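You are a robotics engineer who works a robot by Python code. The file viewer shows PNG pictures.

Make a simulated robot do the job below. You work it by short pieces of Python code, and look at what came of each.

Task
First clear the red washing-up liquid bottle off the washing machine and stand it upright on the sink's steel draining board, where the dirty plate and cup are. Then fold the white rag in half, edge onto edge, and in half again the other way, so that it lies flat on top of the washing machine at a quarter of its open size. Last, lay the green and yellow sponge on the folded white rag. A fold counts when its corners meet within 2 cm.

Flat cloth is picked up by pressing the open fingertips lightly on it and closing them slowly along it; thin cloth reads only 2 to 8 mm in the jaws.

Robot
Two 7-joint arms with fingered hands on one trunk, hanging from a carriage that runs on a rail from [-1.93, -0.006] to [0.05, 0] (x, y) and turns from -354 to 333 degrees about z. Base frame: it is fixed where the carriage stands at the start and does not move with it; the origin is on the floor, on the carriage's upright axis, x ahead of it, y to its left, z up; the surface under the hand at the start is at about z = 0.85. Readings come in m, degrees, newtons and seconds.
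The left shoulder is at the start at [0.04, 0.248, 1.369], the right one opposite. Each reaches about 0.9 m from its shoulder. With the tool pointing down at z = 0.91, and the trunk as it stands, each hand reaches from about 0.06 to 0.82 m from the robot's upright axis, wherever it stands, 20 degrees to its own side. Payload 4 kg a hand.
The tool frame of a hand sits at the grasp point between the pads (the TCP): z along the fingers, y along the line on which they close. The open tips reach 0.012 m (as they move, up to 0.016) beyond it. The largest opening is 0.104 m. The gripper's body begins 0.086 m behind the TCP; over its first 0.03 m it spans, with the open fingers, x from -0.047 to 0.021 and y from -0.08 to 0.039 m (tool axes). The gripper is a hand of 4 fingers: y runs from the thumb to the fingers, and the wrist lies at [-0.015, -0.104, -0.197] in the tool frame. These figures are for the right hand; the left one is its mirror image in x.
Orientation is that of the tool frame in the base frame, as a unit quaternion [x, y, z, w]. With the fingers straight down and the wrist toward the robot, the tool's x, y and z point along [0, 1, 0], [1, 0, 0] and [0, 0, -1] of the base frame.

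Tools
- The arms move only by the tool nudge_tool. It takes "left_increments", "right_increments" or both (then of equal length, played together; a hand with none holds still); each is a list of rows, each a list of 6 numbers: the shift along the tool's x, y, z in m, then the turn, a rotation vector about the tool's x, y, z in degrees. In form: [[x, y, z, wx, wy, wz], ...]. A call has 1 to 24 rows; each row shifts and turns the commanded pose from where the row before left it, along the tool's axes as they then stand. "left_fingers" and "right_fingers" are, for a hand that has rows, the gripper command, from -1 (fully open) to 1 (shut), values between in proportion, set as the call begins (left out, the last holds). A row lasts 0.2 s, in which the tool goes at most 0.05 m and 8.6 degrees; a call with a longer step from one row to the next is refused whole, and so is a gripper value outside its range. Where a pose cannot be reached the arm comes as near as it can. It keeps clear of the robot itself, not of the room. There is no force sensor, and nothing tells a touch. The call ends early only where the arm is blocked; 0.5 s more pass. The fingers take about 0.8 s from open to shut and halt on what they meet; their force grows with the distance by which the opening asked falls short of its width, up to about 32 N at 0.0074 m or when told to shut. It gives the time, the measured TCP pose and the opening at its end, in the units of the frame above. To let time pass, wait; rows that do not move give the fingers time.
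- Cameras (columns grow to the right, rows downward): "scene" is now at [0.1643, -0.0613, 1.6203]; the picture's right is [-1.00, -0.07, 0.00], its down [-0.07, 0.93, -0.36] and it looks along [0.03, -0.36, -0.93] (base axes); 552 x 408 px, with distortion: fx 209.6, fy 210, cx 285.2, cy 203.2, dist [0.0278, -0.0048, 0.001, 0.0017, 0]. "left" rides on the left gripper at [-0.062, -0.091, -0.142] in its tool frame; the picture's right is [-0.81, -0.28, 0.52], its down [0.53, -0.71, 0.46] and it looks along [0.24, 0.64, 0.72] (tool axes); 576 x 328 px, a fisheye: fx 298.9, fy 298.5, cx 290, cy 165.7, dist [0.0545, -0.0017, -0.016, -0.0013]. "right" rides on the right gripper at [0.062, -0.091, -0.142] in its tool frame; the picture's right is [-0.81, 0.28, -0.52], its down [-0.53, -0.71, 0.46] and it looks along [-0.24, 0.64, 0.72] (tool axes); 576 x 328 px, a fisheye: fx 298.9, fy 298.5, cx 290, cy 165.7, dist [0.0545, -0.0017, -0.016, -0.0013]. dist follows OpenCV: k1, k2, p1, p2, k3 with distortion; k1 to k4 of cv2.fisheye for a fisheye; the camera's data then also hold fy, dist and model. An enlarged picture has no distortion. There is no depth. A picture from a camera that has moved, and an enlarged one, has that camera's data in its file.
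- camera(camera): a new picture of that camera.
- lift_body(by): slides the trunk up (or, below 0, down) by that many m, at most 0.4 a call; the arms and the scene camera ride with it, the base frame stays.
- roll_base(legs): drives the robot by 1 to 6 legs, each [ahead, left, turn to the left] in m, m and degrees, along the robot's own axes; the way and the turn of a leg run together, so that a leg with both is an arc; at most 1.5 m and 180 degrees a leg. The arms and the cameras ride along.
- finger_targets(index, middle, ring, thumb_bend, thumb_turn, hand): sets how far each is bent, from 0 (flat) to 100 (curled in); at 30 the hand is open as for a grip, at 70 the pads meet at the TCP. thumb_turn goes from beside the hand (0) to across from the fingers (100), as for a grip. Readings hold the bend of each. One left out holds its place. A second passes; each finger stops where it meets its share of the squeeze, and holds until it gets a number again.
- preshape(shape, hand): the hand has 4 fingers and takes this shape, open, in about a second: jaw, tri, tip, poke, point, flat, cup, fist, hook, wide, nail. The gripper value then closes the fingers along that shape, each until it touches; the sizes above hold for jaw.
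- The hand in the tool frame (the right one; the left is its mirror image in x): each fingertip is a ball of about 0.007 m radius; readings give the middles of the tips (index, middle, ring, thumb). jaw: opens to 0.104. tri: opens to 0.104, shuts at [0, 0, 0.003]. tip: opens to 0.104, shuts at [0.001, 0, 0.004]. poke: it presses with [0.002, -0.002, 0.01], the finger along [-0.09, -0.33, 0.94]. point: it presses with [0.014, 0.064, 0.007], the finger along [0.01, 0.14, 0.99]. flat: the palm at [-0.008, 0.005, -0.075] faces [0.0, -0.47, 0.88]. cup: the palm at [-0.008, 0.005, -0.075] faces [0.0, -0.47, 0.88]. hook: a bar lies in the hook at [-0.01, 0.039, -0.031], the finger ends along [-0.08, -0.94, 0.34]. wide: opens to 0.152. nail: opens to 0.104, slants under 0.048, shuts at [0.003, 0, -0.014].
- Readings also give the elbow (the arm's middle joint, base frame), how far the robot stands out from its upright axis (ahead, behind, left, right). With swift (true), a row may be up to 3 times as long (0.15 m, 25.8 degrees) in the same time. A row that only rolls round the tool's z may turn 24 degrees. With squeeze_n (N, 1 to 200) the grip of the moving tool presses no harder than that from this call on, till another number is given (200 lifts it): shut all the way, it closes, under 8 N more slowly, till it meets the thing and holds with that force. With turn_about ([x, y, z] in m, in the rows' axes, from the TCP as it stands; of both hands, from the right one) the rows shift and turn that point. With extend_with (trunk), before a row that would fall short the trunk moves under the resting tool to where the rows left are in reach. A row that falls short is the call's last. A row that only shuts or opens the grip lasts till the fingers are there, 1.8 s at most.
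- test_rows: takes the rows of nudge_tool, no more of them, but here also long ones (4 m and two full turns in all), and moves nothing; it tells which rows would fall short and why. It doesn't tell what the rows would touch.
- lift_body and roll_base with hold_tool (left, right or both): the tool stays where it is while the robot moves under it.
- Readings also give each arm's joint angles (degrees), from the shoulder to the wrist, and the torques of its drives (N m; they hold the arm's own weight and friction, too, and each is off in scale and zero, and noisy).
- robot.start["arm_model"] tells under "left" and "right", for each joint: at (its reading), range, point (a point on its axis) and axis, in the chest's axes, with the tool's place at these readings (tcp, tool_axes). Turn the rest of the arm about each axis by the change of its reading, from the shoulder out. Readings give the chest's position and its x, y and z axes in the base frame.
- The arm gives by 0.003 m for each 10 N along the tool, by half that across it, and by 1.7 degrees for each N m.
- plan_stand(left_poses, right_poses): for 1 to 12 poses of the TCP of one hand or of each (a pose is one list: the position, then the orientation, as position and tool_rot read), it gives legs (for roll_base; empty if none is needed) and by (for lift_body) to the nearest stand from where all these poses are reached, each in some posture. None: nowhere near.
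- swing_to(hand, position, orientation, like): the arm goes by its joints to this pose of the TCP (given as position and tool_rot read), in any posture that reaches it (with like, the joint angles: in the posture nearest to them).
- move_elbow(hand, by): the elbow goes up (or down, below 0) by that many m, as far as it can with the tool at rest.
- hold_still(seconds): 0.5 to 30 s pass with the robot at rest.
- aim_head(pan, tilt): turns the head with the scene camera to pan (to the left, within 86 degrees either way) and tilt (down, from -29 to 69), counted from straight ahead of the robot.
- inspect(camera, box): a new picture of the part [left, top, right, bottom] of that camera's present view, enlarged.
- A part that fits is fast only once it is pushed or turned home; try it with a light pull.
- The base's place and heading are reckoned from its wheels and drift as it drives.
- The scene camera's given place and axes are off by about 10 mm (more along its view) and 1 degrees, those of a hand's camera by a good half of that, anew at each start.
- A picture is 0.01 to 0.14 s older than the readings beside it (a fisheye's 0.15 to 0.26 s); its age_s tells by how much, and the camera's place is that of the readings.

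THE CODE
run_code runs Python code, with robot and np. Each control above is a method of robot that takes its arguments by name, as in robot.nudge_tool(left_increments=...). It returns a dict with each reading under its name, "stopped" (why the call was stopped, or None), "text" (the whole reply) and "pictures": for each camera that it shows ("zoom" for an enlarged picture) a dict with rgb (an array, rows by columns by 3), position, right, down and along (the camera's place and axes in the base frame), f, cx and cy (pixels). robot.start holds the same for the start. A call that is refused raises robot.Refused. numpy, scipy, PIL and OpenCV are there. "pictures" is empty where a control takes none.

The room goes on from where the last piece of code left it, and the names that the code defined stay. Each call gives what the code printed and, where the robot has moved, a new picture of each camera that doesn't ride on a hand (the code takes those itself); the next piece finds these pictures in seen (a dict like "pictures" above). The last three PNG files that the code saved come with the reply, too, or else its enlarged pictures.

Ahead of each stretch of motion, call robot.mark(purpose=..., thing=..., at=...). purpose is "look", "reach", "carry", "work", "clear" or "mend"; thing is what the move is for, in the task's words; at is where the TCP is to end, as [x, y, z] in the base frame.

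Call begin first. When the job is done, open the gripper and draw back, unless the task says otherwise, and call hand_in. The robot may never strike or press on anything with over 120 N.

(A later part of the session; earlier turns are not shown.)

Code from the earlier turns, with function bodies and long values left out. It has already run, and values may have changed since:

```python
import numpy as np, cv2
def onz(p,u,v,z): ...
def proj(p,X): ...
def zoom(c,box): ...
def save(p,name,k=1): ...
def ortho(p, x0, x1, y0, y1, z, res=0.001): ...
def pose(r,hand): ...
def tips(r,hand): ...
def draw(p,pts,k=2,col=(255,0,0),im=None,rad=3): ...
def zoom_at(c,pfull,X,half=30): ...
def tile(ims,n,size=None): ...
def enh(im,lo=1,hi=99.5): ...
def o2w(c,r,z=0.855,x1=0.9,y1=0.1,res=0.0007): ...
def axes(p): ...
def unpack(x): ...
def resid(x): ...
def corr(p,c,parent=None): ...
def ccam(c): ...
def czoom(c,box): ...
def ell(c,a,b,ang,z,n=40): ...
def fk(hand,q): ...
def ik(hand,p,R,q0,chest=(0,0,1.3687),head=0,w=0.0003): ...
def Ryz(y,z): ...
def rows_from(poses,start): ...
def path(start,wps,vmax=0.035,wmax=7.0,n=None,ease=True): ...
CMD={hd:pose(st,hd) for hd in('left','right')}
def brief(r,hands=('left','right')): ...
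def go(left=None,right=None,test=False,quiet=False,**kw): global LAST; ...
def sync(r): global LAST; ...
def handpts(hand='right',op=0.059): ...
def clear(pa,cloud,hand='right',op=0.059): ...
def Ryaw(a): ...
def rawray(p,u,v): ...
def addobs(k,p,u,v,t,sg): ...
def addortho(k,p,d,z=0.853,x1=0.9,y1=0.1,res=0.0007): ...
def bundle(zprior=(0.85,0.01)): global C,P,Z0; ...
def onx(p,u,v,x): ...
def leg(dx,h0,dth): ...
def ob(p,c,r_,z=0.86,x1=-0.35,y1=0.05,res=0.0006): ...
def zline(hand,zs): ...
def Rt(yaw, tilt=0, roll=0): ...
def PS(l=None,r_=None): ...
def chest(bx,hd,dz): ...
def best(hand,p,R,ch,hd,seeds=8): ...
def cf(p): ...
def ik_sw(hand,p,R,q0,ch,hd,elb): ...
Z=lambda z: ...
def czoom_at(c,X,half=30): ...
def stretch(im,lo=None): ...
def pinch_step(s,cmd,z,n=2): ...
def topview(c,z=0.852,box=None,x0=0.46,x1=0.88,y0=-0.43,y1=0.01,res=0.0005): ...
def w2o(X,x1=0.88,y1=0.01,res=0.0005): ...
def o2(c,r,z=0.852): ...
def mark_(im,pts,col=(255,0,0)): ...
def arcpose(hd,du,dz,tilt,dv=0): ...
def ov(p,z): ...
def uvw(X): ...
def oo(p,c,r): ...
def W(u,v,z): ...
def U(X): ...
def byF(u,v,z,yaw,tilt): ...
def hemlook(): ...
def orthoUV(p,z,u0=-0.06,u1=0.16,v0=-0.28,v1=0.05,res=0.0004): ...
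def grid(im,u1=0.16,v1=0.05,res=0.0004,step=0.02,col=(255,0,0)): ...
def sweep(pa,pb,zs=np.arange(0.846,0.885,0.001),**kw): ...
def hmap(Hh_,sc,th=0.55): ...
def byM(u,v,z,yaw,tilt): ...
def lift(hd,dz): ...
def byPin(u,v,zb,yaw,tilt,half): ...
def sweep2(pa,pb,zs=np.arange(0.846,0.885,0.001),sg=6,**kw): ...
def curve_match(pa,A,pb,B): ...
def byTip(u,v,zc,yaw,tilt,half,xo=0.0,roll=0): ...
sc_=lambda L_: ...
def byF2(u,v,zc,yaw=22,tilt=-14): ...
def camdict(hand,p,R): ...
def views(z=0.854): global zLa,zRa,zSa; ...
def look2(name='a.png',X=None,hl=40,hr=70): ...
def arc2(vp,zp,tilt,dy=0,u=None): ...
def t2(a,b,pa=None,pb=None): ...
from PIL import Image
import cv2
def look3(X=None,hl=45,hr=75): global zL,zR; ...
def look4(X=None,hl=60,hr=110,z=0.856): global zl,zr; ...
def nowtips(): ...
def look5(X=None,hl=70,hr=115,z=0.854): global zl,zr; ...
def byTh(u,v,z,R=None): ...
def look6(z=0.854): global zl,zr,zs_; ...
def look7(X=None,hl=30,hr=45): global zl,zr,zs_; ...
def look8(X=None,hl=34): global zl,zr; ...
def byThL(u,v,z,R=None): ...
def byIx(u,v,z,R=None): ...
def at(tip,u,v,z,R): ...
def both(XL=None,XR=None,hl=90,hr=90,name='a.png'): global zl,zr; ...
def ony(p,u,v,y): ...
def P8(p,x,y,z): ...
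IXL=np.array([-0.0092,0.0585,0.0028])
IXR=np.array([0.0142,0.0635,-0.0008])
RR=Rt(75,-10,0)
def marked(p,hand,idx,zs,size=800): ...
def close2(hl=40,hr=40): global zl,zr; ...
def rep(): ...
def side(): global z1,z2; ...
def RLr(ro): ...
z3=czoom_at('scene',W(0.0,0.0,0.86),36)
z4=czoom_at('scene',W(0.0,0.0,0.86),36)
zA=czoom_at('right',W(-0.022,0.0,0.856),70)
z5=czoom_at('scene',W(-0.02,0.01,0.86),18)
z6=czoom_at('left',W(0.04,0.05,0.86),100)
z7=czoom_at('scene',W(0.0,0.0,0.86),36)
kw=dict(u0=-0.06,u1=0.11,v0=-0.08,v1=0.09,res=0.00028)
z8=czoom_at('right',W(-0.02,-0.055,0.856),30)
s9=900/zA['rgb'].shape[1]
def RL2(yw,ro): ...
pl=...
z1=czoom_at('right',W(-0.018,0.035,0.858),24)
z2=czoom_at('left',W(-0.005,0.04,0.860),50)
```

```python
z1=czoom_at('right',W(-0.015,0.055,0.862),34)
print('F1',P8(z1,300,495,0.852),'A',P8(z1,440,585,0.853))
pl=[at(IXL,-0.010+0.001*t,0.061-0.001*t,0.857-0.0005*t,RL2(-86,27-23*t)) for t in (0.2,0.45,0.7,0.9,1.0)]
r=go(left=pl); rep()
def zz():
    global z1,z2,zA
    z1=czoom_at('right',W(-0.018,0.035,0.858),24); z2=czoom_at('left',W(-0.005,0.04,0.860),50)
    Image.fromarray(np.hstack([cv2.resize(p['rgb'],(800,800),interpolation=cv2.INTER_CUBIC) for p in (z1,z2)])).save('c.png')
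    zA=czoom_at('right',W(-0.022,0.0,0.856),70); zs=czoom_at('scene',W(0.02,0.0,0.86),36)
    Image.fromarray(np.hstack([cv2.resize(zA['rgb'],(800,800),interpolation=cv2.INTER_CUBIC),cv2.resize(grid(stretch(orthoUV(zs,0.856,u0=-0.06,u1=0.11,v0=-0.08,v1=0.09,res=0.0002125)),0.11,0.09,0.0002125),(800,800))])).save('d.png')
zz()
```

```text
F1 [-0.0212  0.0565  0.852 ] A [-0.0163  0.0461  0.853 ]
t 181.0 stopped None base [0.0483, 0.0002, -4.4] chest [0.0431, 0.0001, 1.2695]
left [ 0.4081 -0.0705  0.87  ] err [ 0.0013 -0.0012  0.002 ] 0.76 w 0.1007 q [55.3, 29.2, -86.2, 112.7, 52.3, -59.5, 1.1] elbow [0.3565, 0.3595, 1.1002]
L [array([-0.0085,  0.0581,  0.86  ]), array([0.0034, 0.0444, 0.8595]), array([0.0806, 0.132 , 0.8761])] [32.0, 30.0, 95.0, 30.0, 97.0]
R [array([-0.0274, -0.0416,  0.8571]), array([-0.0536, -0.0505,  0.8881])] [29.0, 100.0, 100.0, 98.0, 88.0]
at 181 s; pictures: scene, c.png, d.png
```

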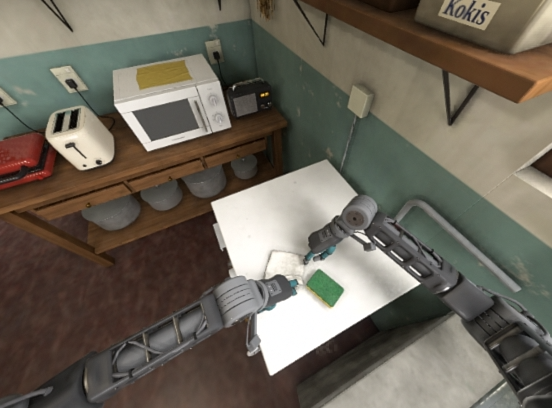

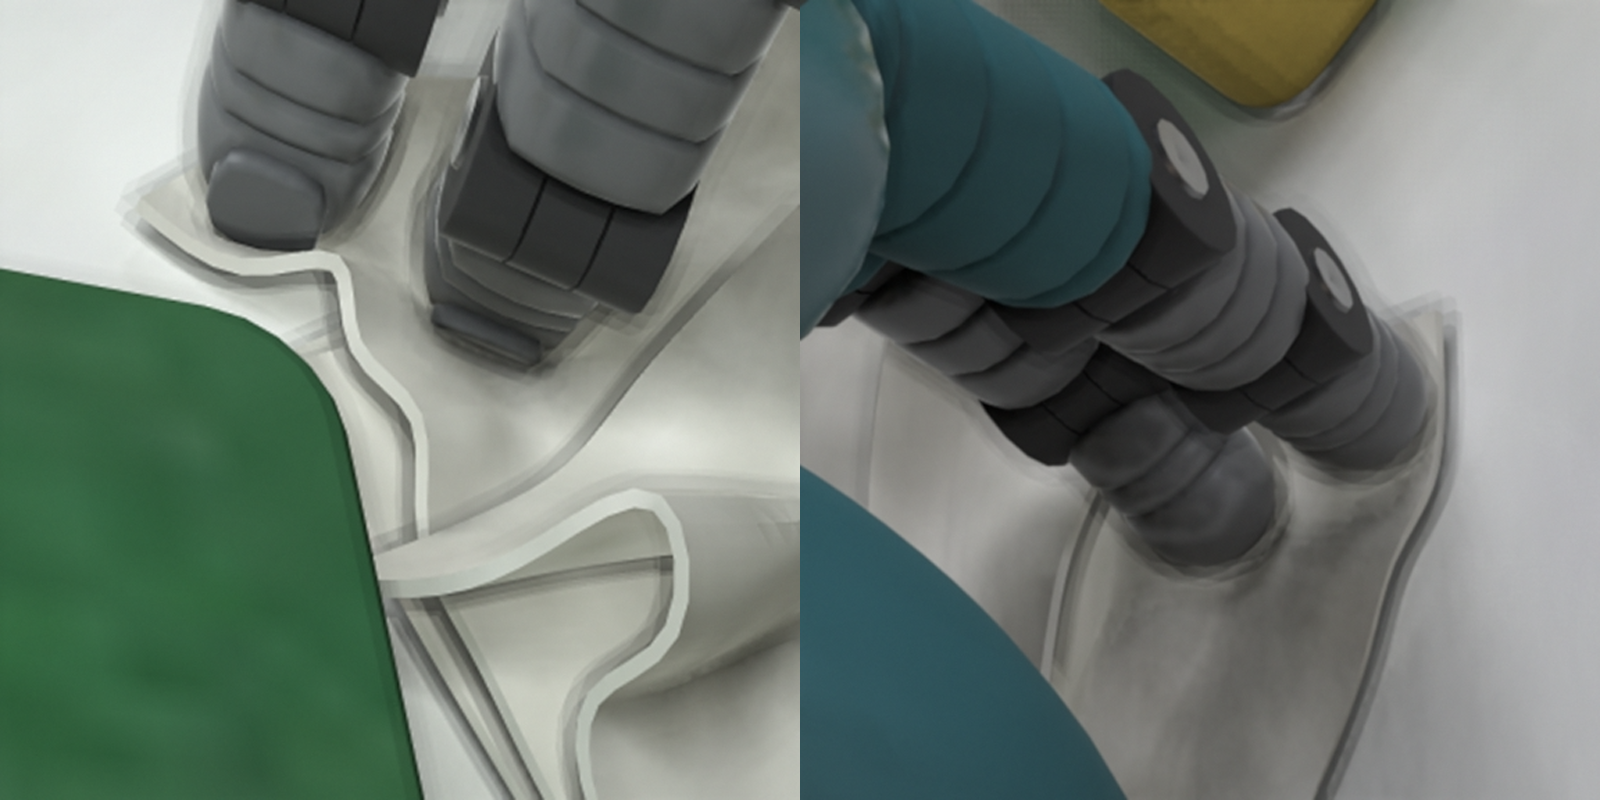

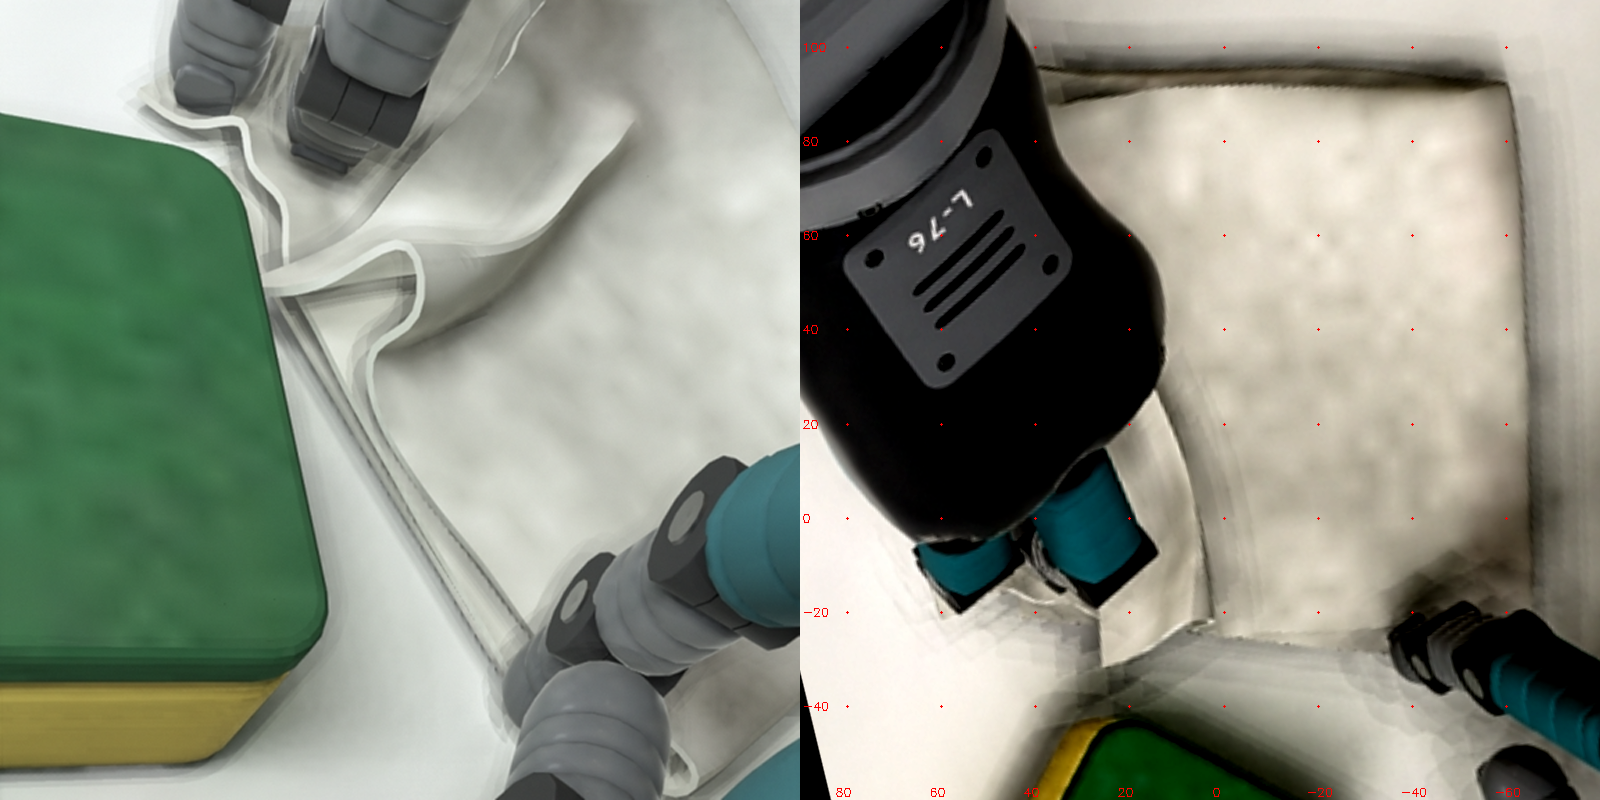

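```python
pr=[at(IXR,-0.0265,-0.0405,0.858,RR)]+[at(IXR,-0.0265-0.0005*t,-0.0405-0.009*t,0.8581,RR) for t in (0.2,0.5,0.8,1)]
pl=[at(IXL,-0.009,0.060,0.8562,RL2(-86,2))]*5
r=go(left=pl,right=pr); rep(); print(r['right_joint torques']); zz()
```

```text
t 182.5 stopped None base [0.0483, 0.0002, -4.4] chest [0.043, 0.0003, 1.2695]
left [ 0.408  -0.0707  0.8702] err [ 0.0011 -0.0015  0.0028] 1.31 w 0.1011 q [55.3, 29.2, -85.6, 111.7, 55.2, -59.0, -0.2] elbow [0.358, 0.3576, 1.1]
right [ 0.4713 -0.2749  0.868 ] err [-0.0006  0.0004 -0.0003] 0.4 w 0.0 q [13.4, 39.7, -19.8, 106.3, 64.5, -85.8, -51.8] elbow [0.1374, -0.4567, 1.028]
L [array([-0.009 ,  0.0581,  0.8611]), array([0.0025, 0.0446, 0.8594]), array([0.0805, 0.132 , 0.8756])] [32.0, 30.0, 95.0, 30.0, 97.0]
R [array([-0.0261, -0.0486,  0.8579]), array([-0.054 , -0.0578,  0.8883])] [28.0, 100.0, 100.0, 98.0, 88.0]
[10.14, 6.69, 5.93, 4.27, -0.15, 0.18, -0.1]
at 183 s; pictures: scene, c.png, d.png
```

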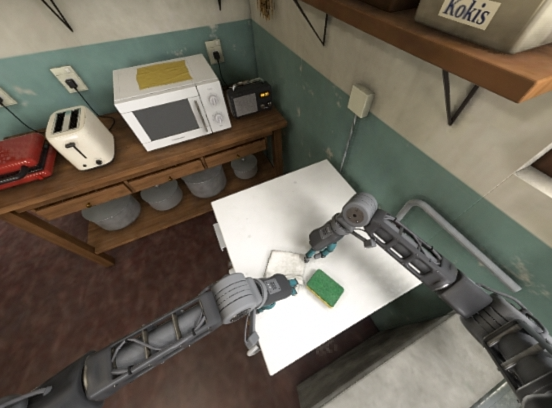

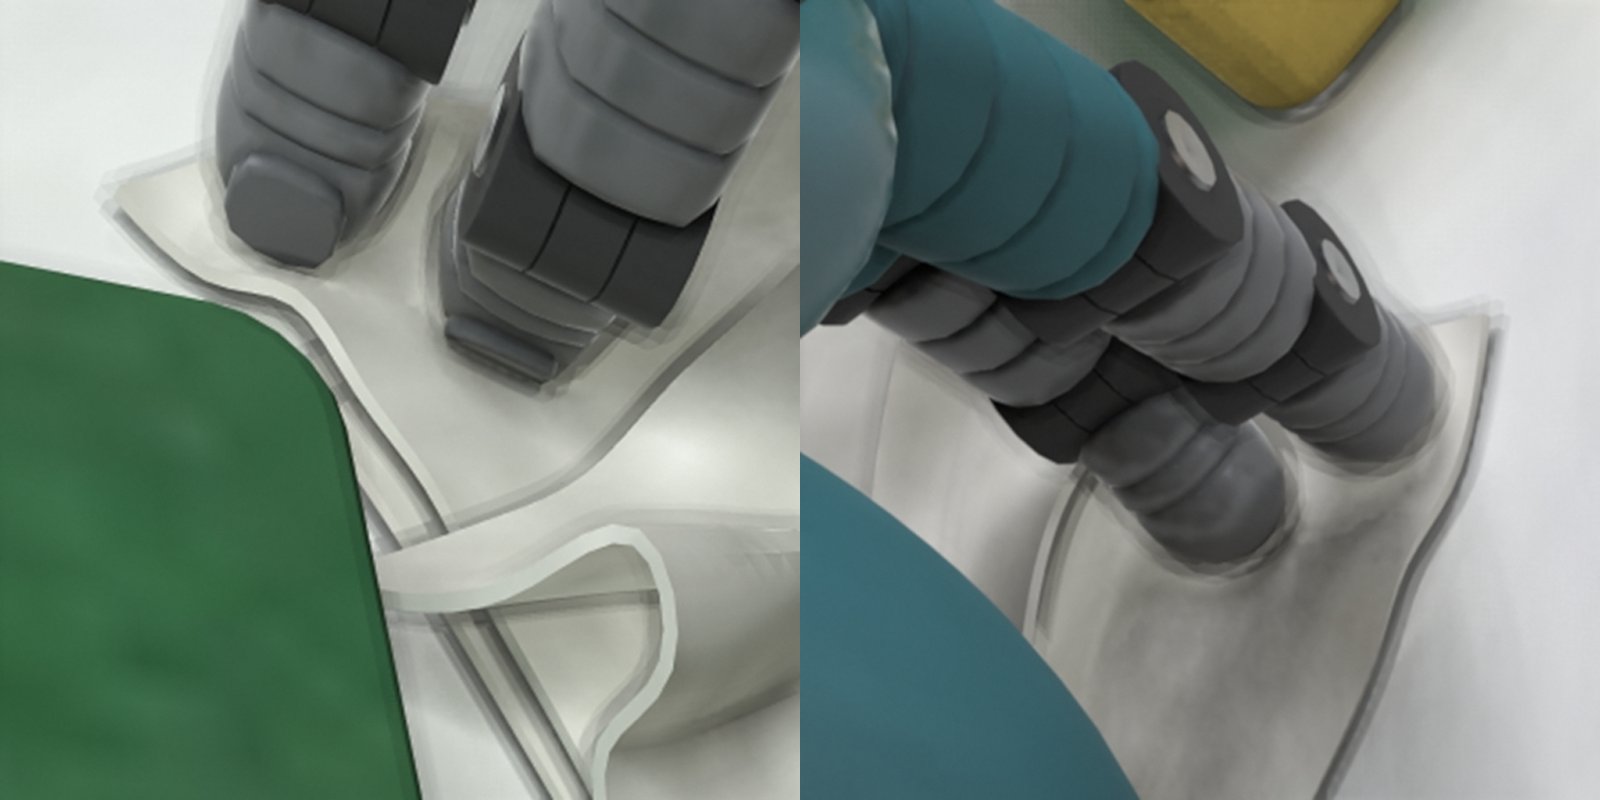

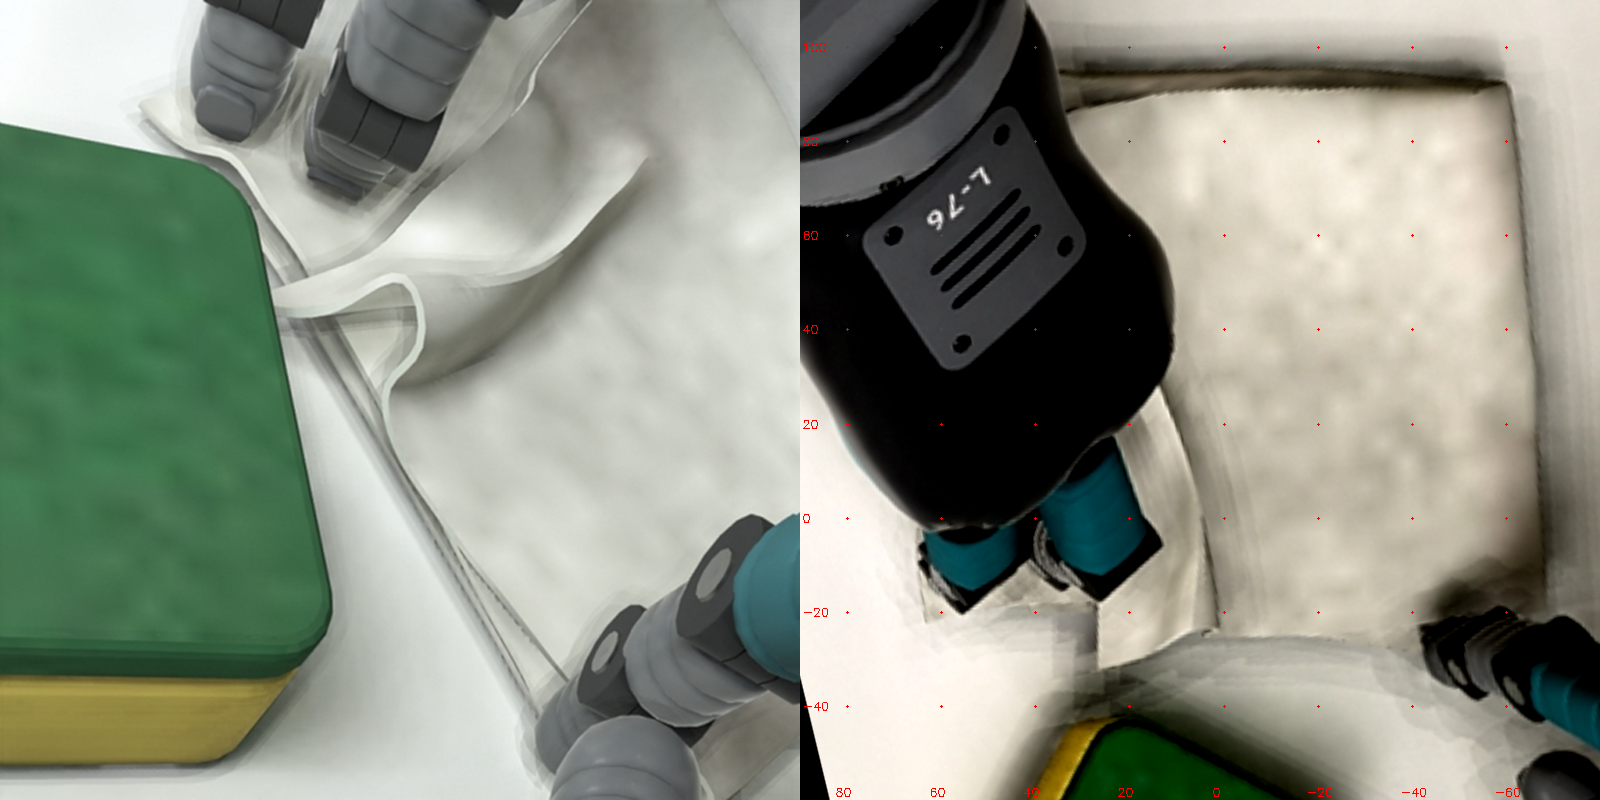

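```python
z1=czoom_at('right',W(-0.02,0.048,0.853),16)
im=cv2.resize(z1['rgb'],(800,800),interpolation=cv2.INTER_CUBIC)
im2=np.ascontiguousarray(stretch(im)).copy()
for u in (-0.025,-0.02,-0.015):
    for v in (0.03,0.04,0.05,0.06,0.07):
        b=proj(z1,W(u,v,0.852))[0]*800/z1['rgb'].shape[1]; cv2.circle(im2,(int(b[0]),int(b[1])),3,(0,0,255),-1)
        if u==-0.025: cv2.putText(im2,f'{v}',(int(b[0])-60,int(b[1])+10),0,0.6,(255,0,0),1)
Image.fromarray(np.hstack([im,im2])).save('c.png')
z9=czoom_at('left',W(0.06,0.05,0.858),120); Image.fromarray(cv2.resize(z9['rgb'],(800,800),interpolation=cv2.INTER_CUBIC)).save('d.png')
```

```text
at 183 s; pictures: c.png, d.png
```

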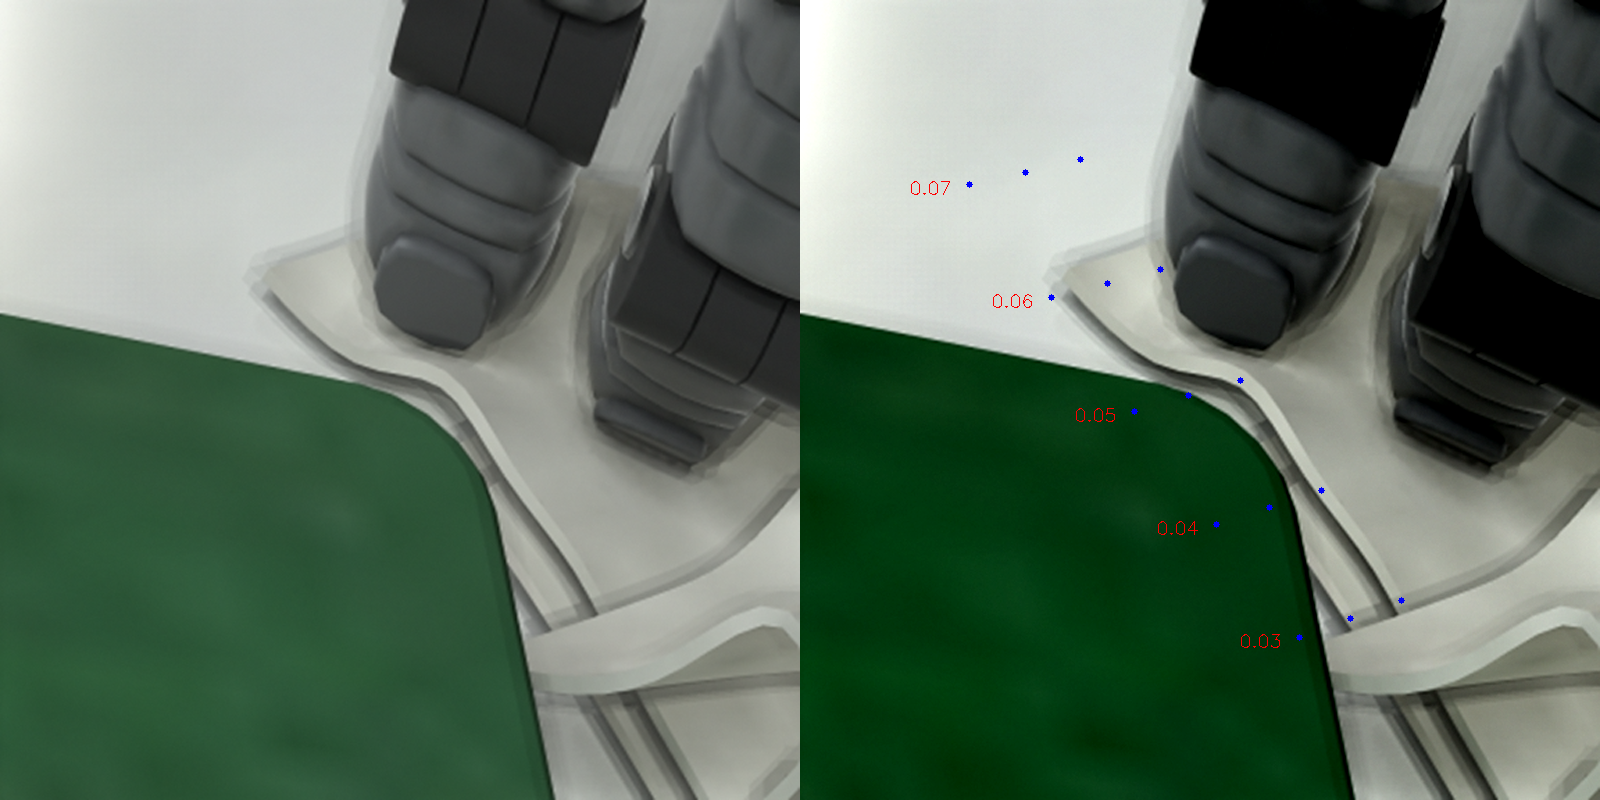

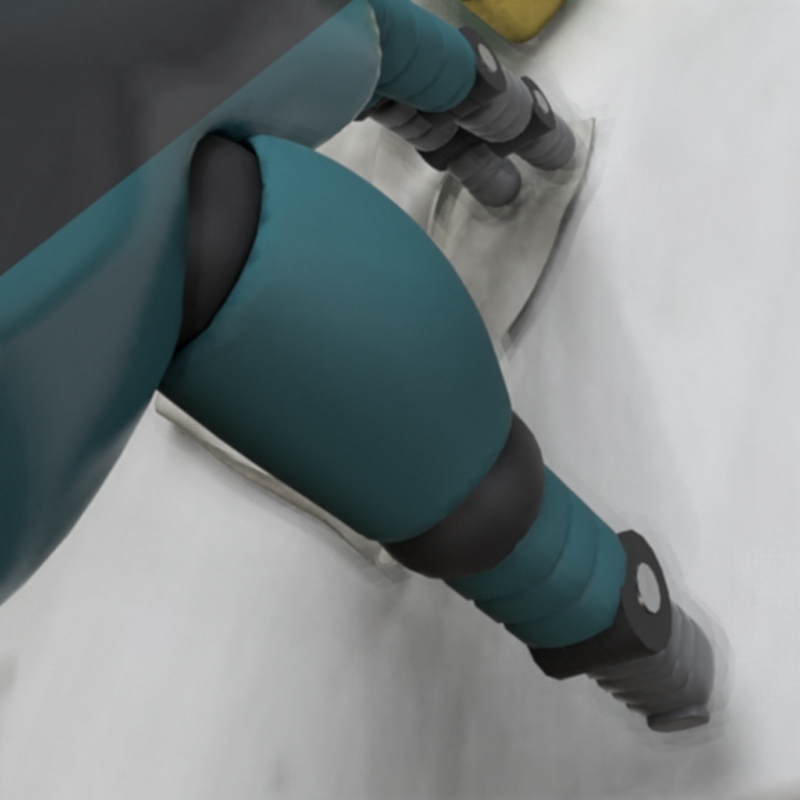

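```python
Rb=RL2(-86,28)
pl=[at(IXL,-0.009,0.060,0.862,RL2(-86,6)),at(IXL,-0.009,0.055,0.871,RL2(-86,13)),at(IXL,-0.010,0.043,0.875,RL2(-86,20)),at(IXL,-0.010,0.032,0.873,RL2(-86,26)),at(IXL,-0.010,0.0285,0.867,Rb),at(IXL,-0.010,0.0285,0.862,Rb)]
r=go(left=pl); rep(); zz()
```

```text
t 184.2 stopped None base [0.0483, 0.0002, -4.5] chest [0.0439, -0.0006, 1.2695]
left [ 0.4275 -0.0925  0.8759] err [-0.0007 -0.0017 -0.001 ] 0.22 w 0.1012 q [55.8, 24.5, -93.1, 116.4, 23.1, -64.5, 7.9] elbow [0.3634, 0.3338, 1.0963]
L [array([-0.0114,  0.0282,  0.8621]), array([-0.0015,  0.0148,  0.8683]), array([0.0765, 0.1025, 0.8826])] [32.0, 30.0, 95.0, 30.0, 97.0]
R [array([-0.0286, -0.0495,  0.8572]), array([-0.0539, -0.0579,  0.8885])] [30.0, 100.0, 100.0, 98.0, 88.0]
at 184 s; pictures: scene, c.png, d.png
```

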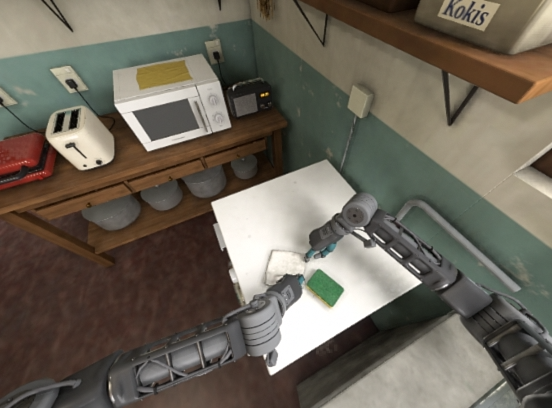

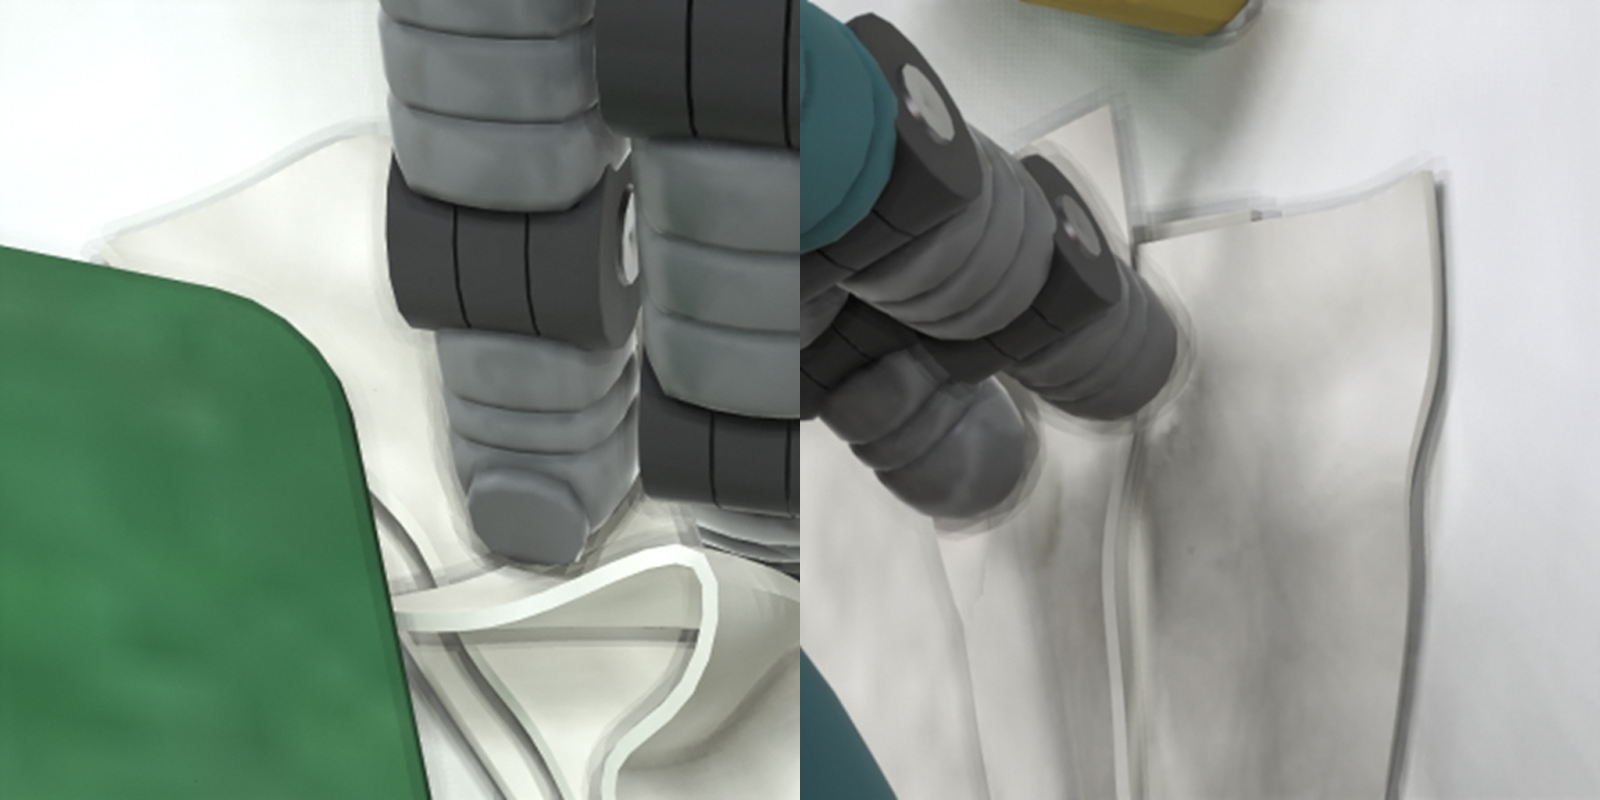

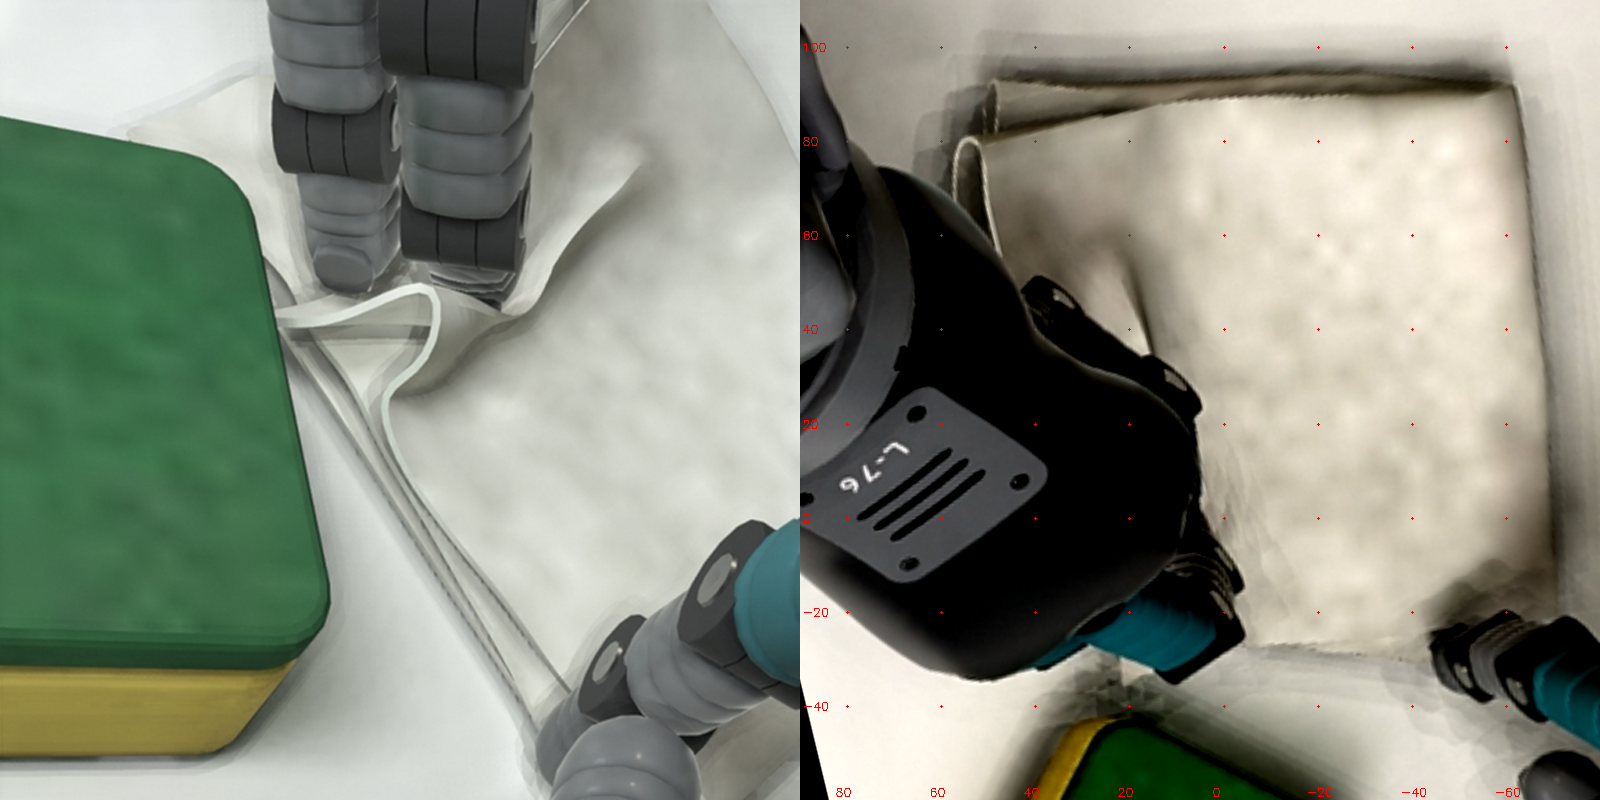

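```python
print('left cam F1',P8(z2,635,172,0.853),'A',P8(z2,458,214,0.853),'F2',P8(z2,312,105,0.857))
pl=[at(IXL,-0.010,0.0275,0.867,Rb),at(IXL,-0.010,0.0235,0.8665,Rb),at(IXL,-0.010,0.023,0.8622,Rb)]+[at(IXL,-0.010+0.003*t,0.023+0.028*t,0.8618,Rb) for t in (0.08,0.25,0.45,0.65,0.82,0.94,1)]
r=go(left=pl); rep(); zz()
```

```text
left cam F1 [-0.0243  0.0598  0.853 ] A [-0.0228  0.037   0.853 ] F2 [-0.0339  0.0193  0.857 ]
t 186.6 stopped None base [0.0483, 0.0002, -4.4] chest [0.0439, -0.0007, 1.2695]
left [ 0.4132 -0.0754  0.8767] err [ 0.0003 -0.0013  0.    ] 0.22 w 0.1012 q [54.6, 27.6, -93.6, 120.5, 21.2, -65.2, 8.7] elbow [0.3554, 0.3481, 1.0929]
L [array([-0.0074,  0.0501,  0.8629]), array([0.0025, 0.0367, 0.8691]), array([0.0805, 0.1245, 0.8834])] [32.0, 30.0, 95.0, 30.0, 97.0]
R [array([-0.0274, -0.0497,  0.858 ]), array([-0.0541, -0.0579,  0.8887])] [28.0, 100.0, 100.0, 98.0, 88.0]
at 187 s; pictures: scene, c.png, d.png
```

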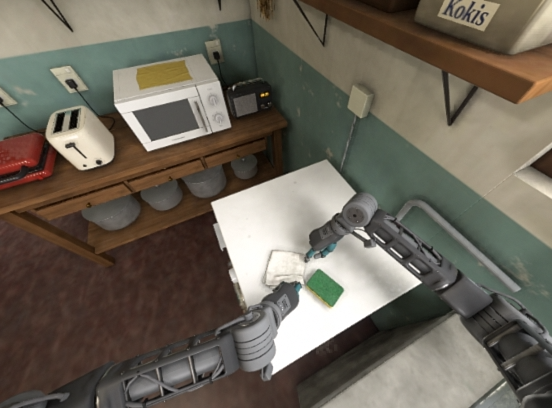

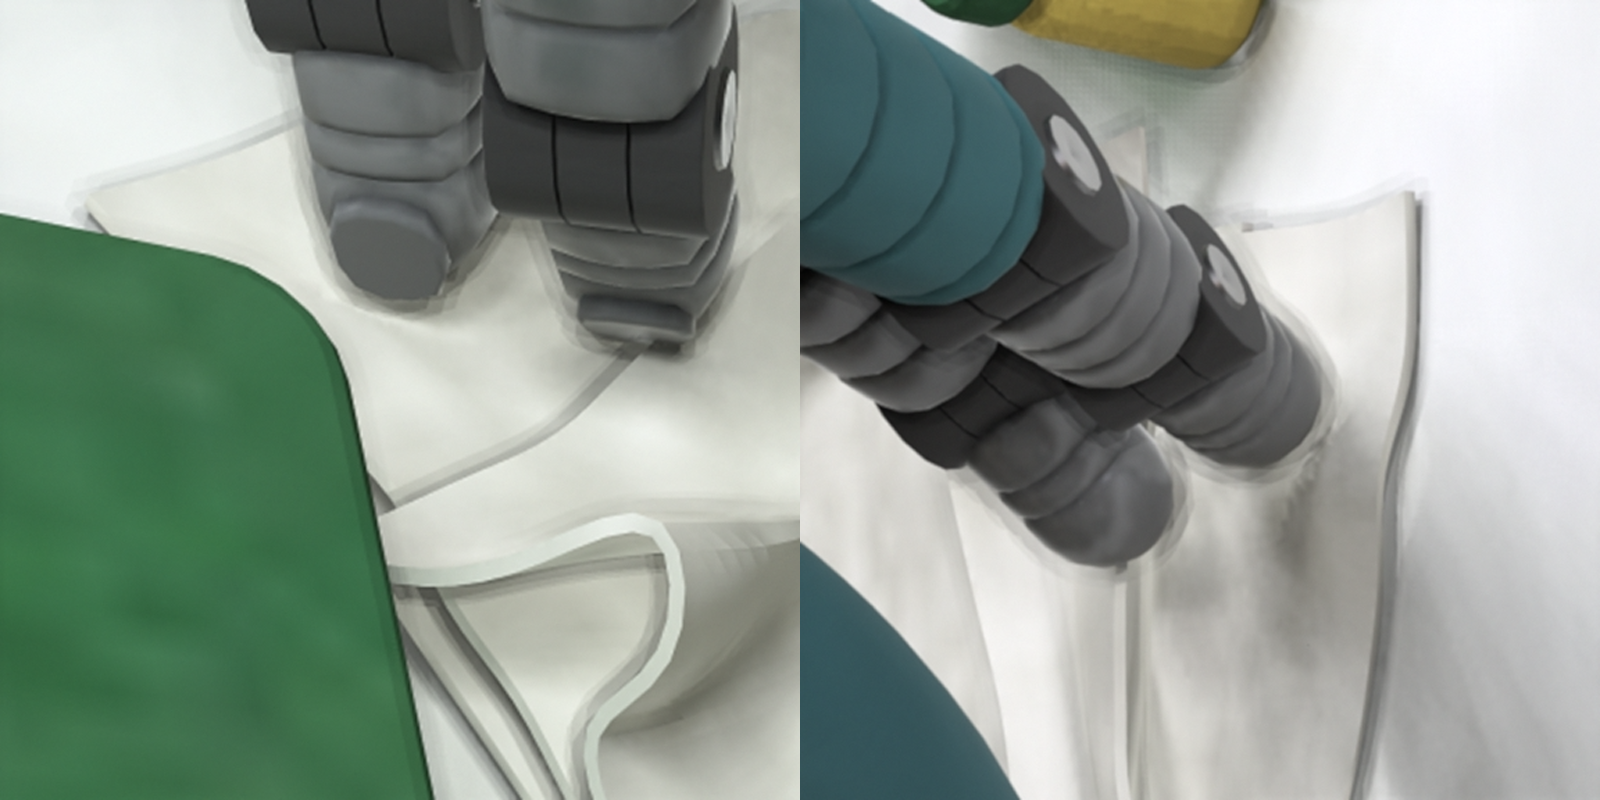

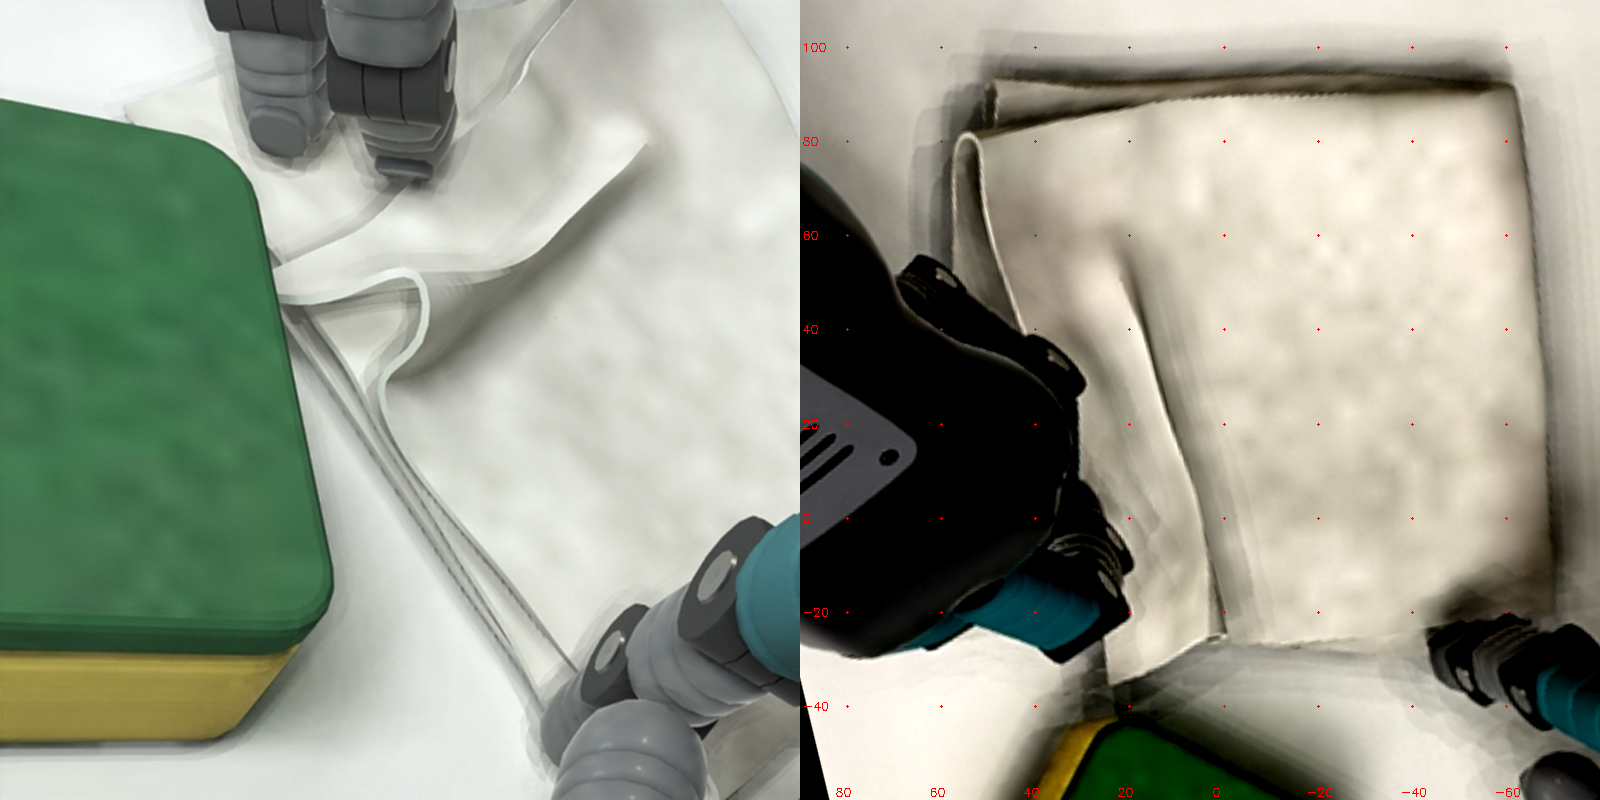

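```python
Rc=RL2(-86,16)
pl=path(CMD['left'],[at(IXL,-0.005,0.042,0.882,RL2(-86,25)),at(IXL,-0.002,0.015,0.890,RL2(-86,20)),at(IXL,0.0,-0.006,0.884,Rc),at(IXL,0.0,-0.008,0.873,Rc),at(IXL,0.0,0.002,0.870,Rc),at(IXL,0.0,0.013,0.869,Rc)],vmax=0.014)
print(len(pl)); go(left=pl,test=True)
r=go(left=pl); rep(); zz()
```

```text
10
every row is in reach
left fingertips at the last pose, as now bent (base frame): [[0.444, -0.151, 0.868], [0.461, -0.152, 0.872], [0.457, -0.095, 0.942], [0.444, -0.036, 0.888]]
t 189.1 stopped None base [0.0483, 0.0002, -4.4] chest [0.0435, -0.0002, 1.2684]
left [ 0.4481 -0.0942  0.8816] err [ 0.0003 -0.0014 -0.0007] 0.34 w 0.1012 q [58.5, 24.5, -88.0, 110.0, 42.7, -60.8, 1.7] elbow [0.3736, 0.3303, 1.1058]
L [array([-0.0005,  0.012 ,  0.8696]), array([ 0.0104, -0.0018,  0.8721]), array([0.0883, 0.0858, 0.8881])] [32.0, 30.0, 95.0, 30.0, 97.0]
R [array([-0.0271, -0.0497,  0.8577]), array([-0.0538, -0.058 ,  0.8884])] [29.0, 100.0, 100.0, 98.0, 88.0]
at 189 s; pictures: scene, c.png, d.png
```

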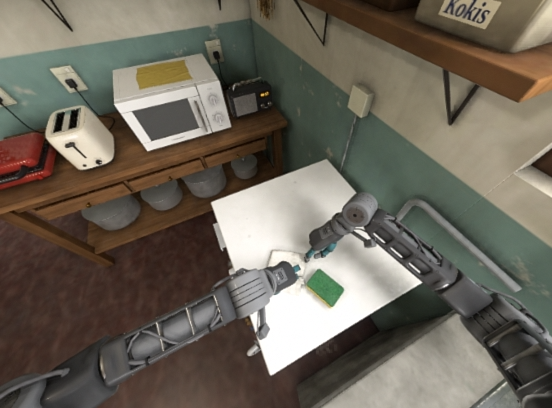

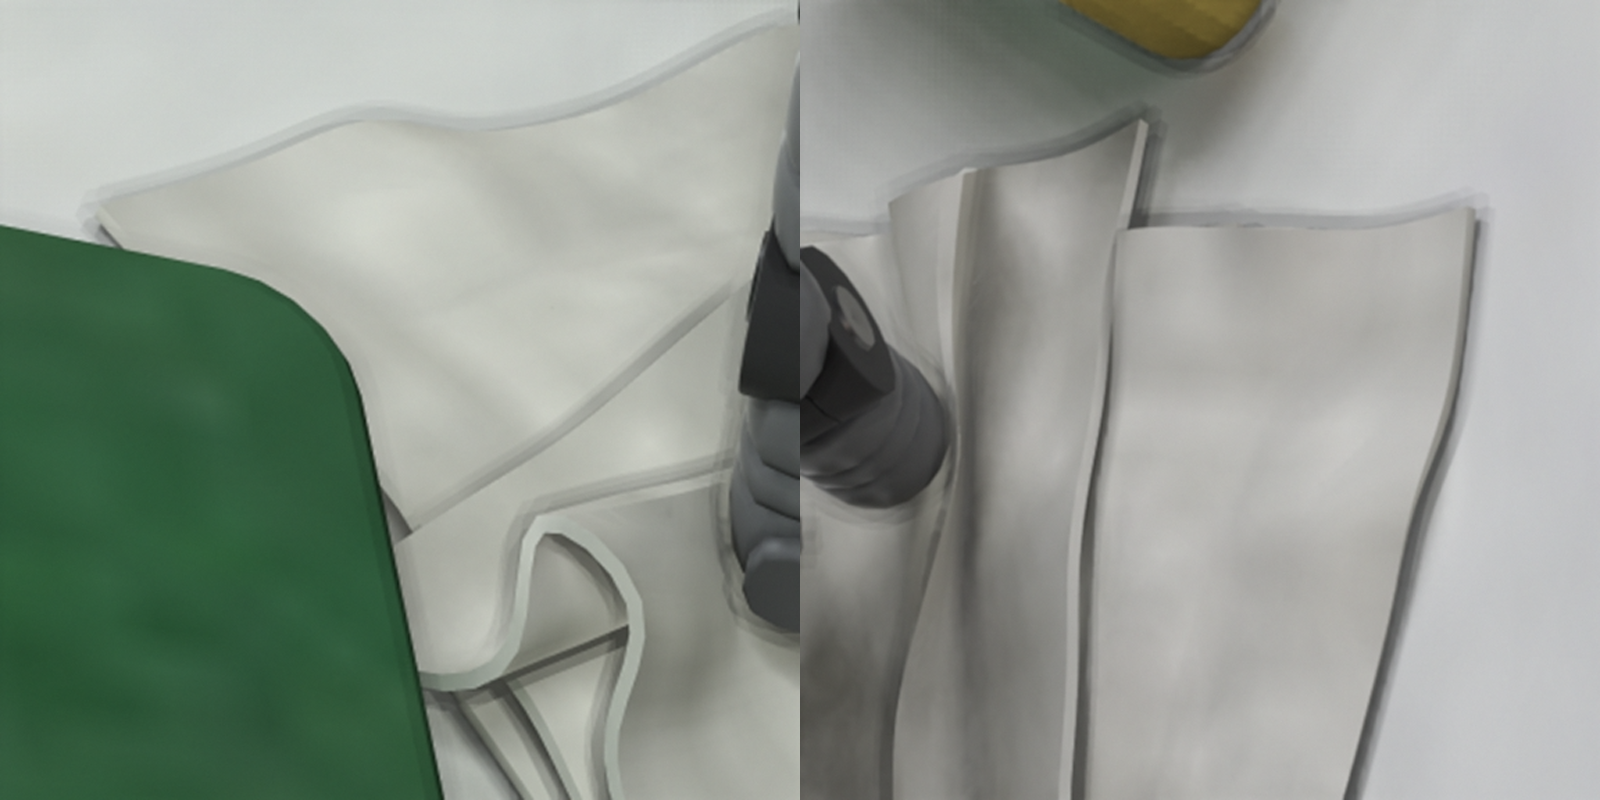

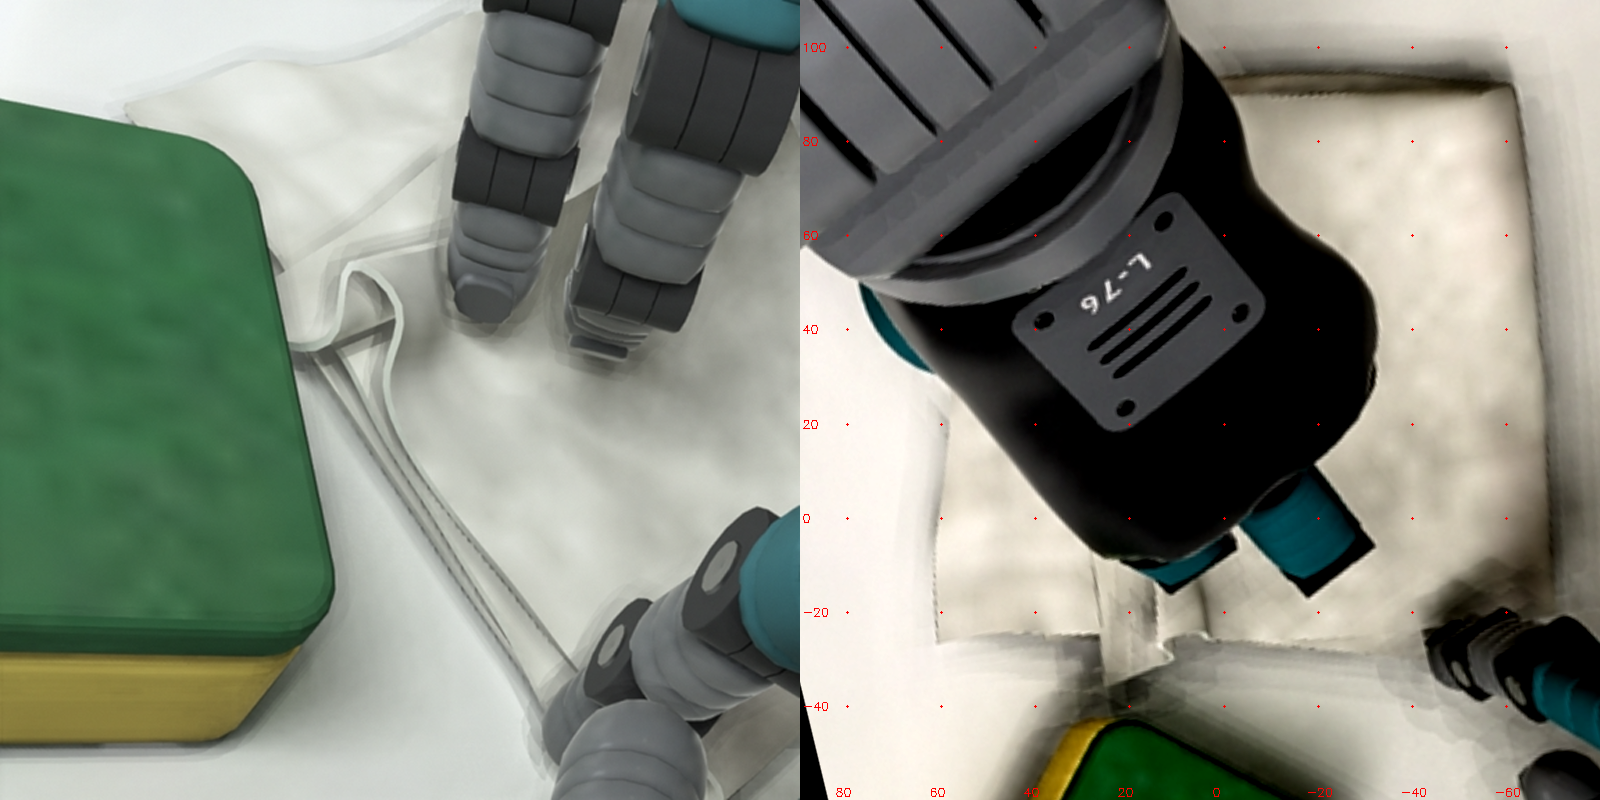

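```python
Rd=RL2(-86,10)
pl=path(CMD['left'],[at(IXL,0.0,0.008,0.880,Rc),at(IXL,0.003,0.018,0.892,RL2(-86,13)),at(IXL,0.012,0.045,0.890,Rd)],vmax=0.016)
r=go(left=pl)
r=robot.finger_targets(index=12,middle=95,hand='left'); LAST=r
print(r['left_fingertips']); rep(); zz()
```

```text
t 191.0 stopped None base [0.0483, 0.0002, -4.4] chest [0.0433, -0.0002, 1.2684]
left [ 0.4314 -0.0638  0.9019] err [ 0.     -0.0009 -0.0006] 0.28 w 0.1012 q [59.0, 30.3, -85.1, 115.4, 51.1, -62.5, 0.7] elbow [0.3658, 0.3585, 1.1172]
[[-0.0086, 0.0809, -0.0105], [0.01, 0.0027, -0.0099], [0.0248, -0.0067, -0.0544], [-0.0001, -0.0587, 0.0014]]
L [array([-0.0071,  0.0284,  0.8996]), array([0.0611, 0.0687, 0.913 ]), array([0.1005, 0.118 , 0.9087])] [12.0, 75.0, 95.0, 30.0, 97.0]
R [array([-0.0289, -0.0486,  0.8576]), array([-0.0542, -0.0576,  0.8883])] [29.0, 100.0, 100.0, 98.0, 88.0]
at 192 s; pictures: scene, c.png, d.png
```

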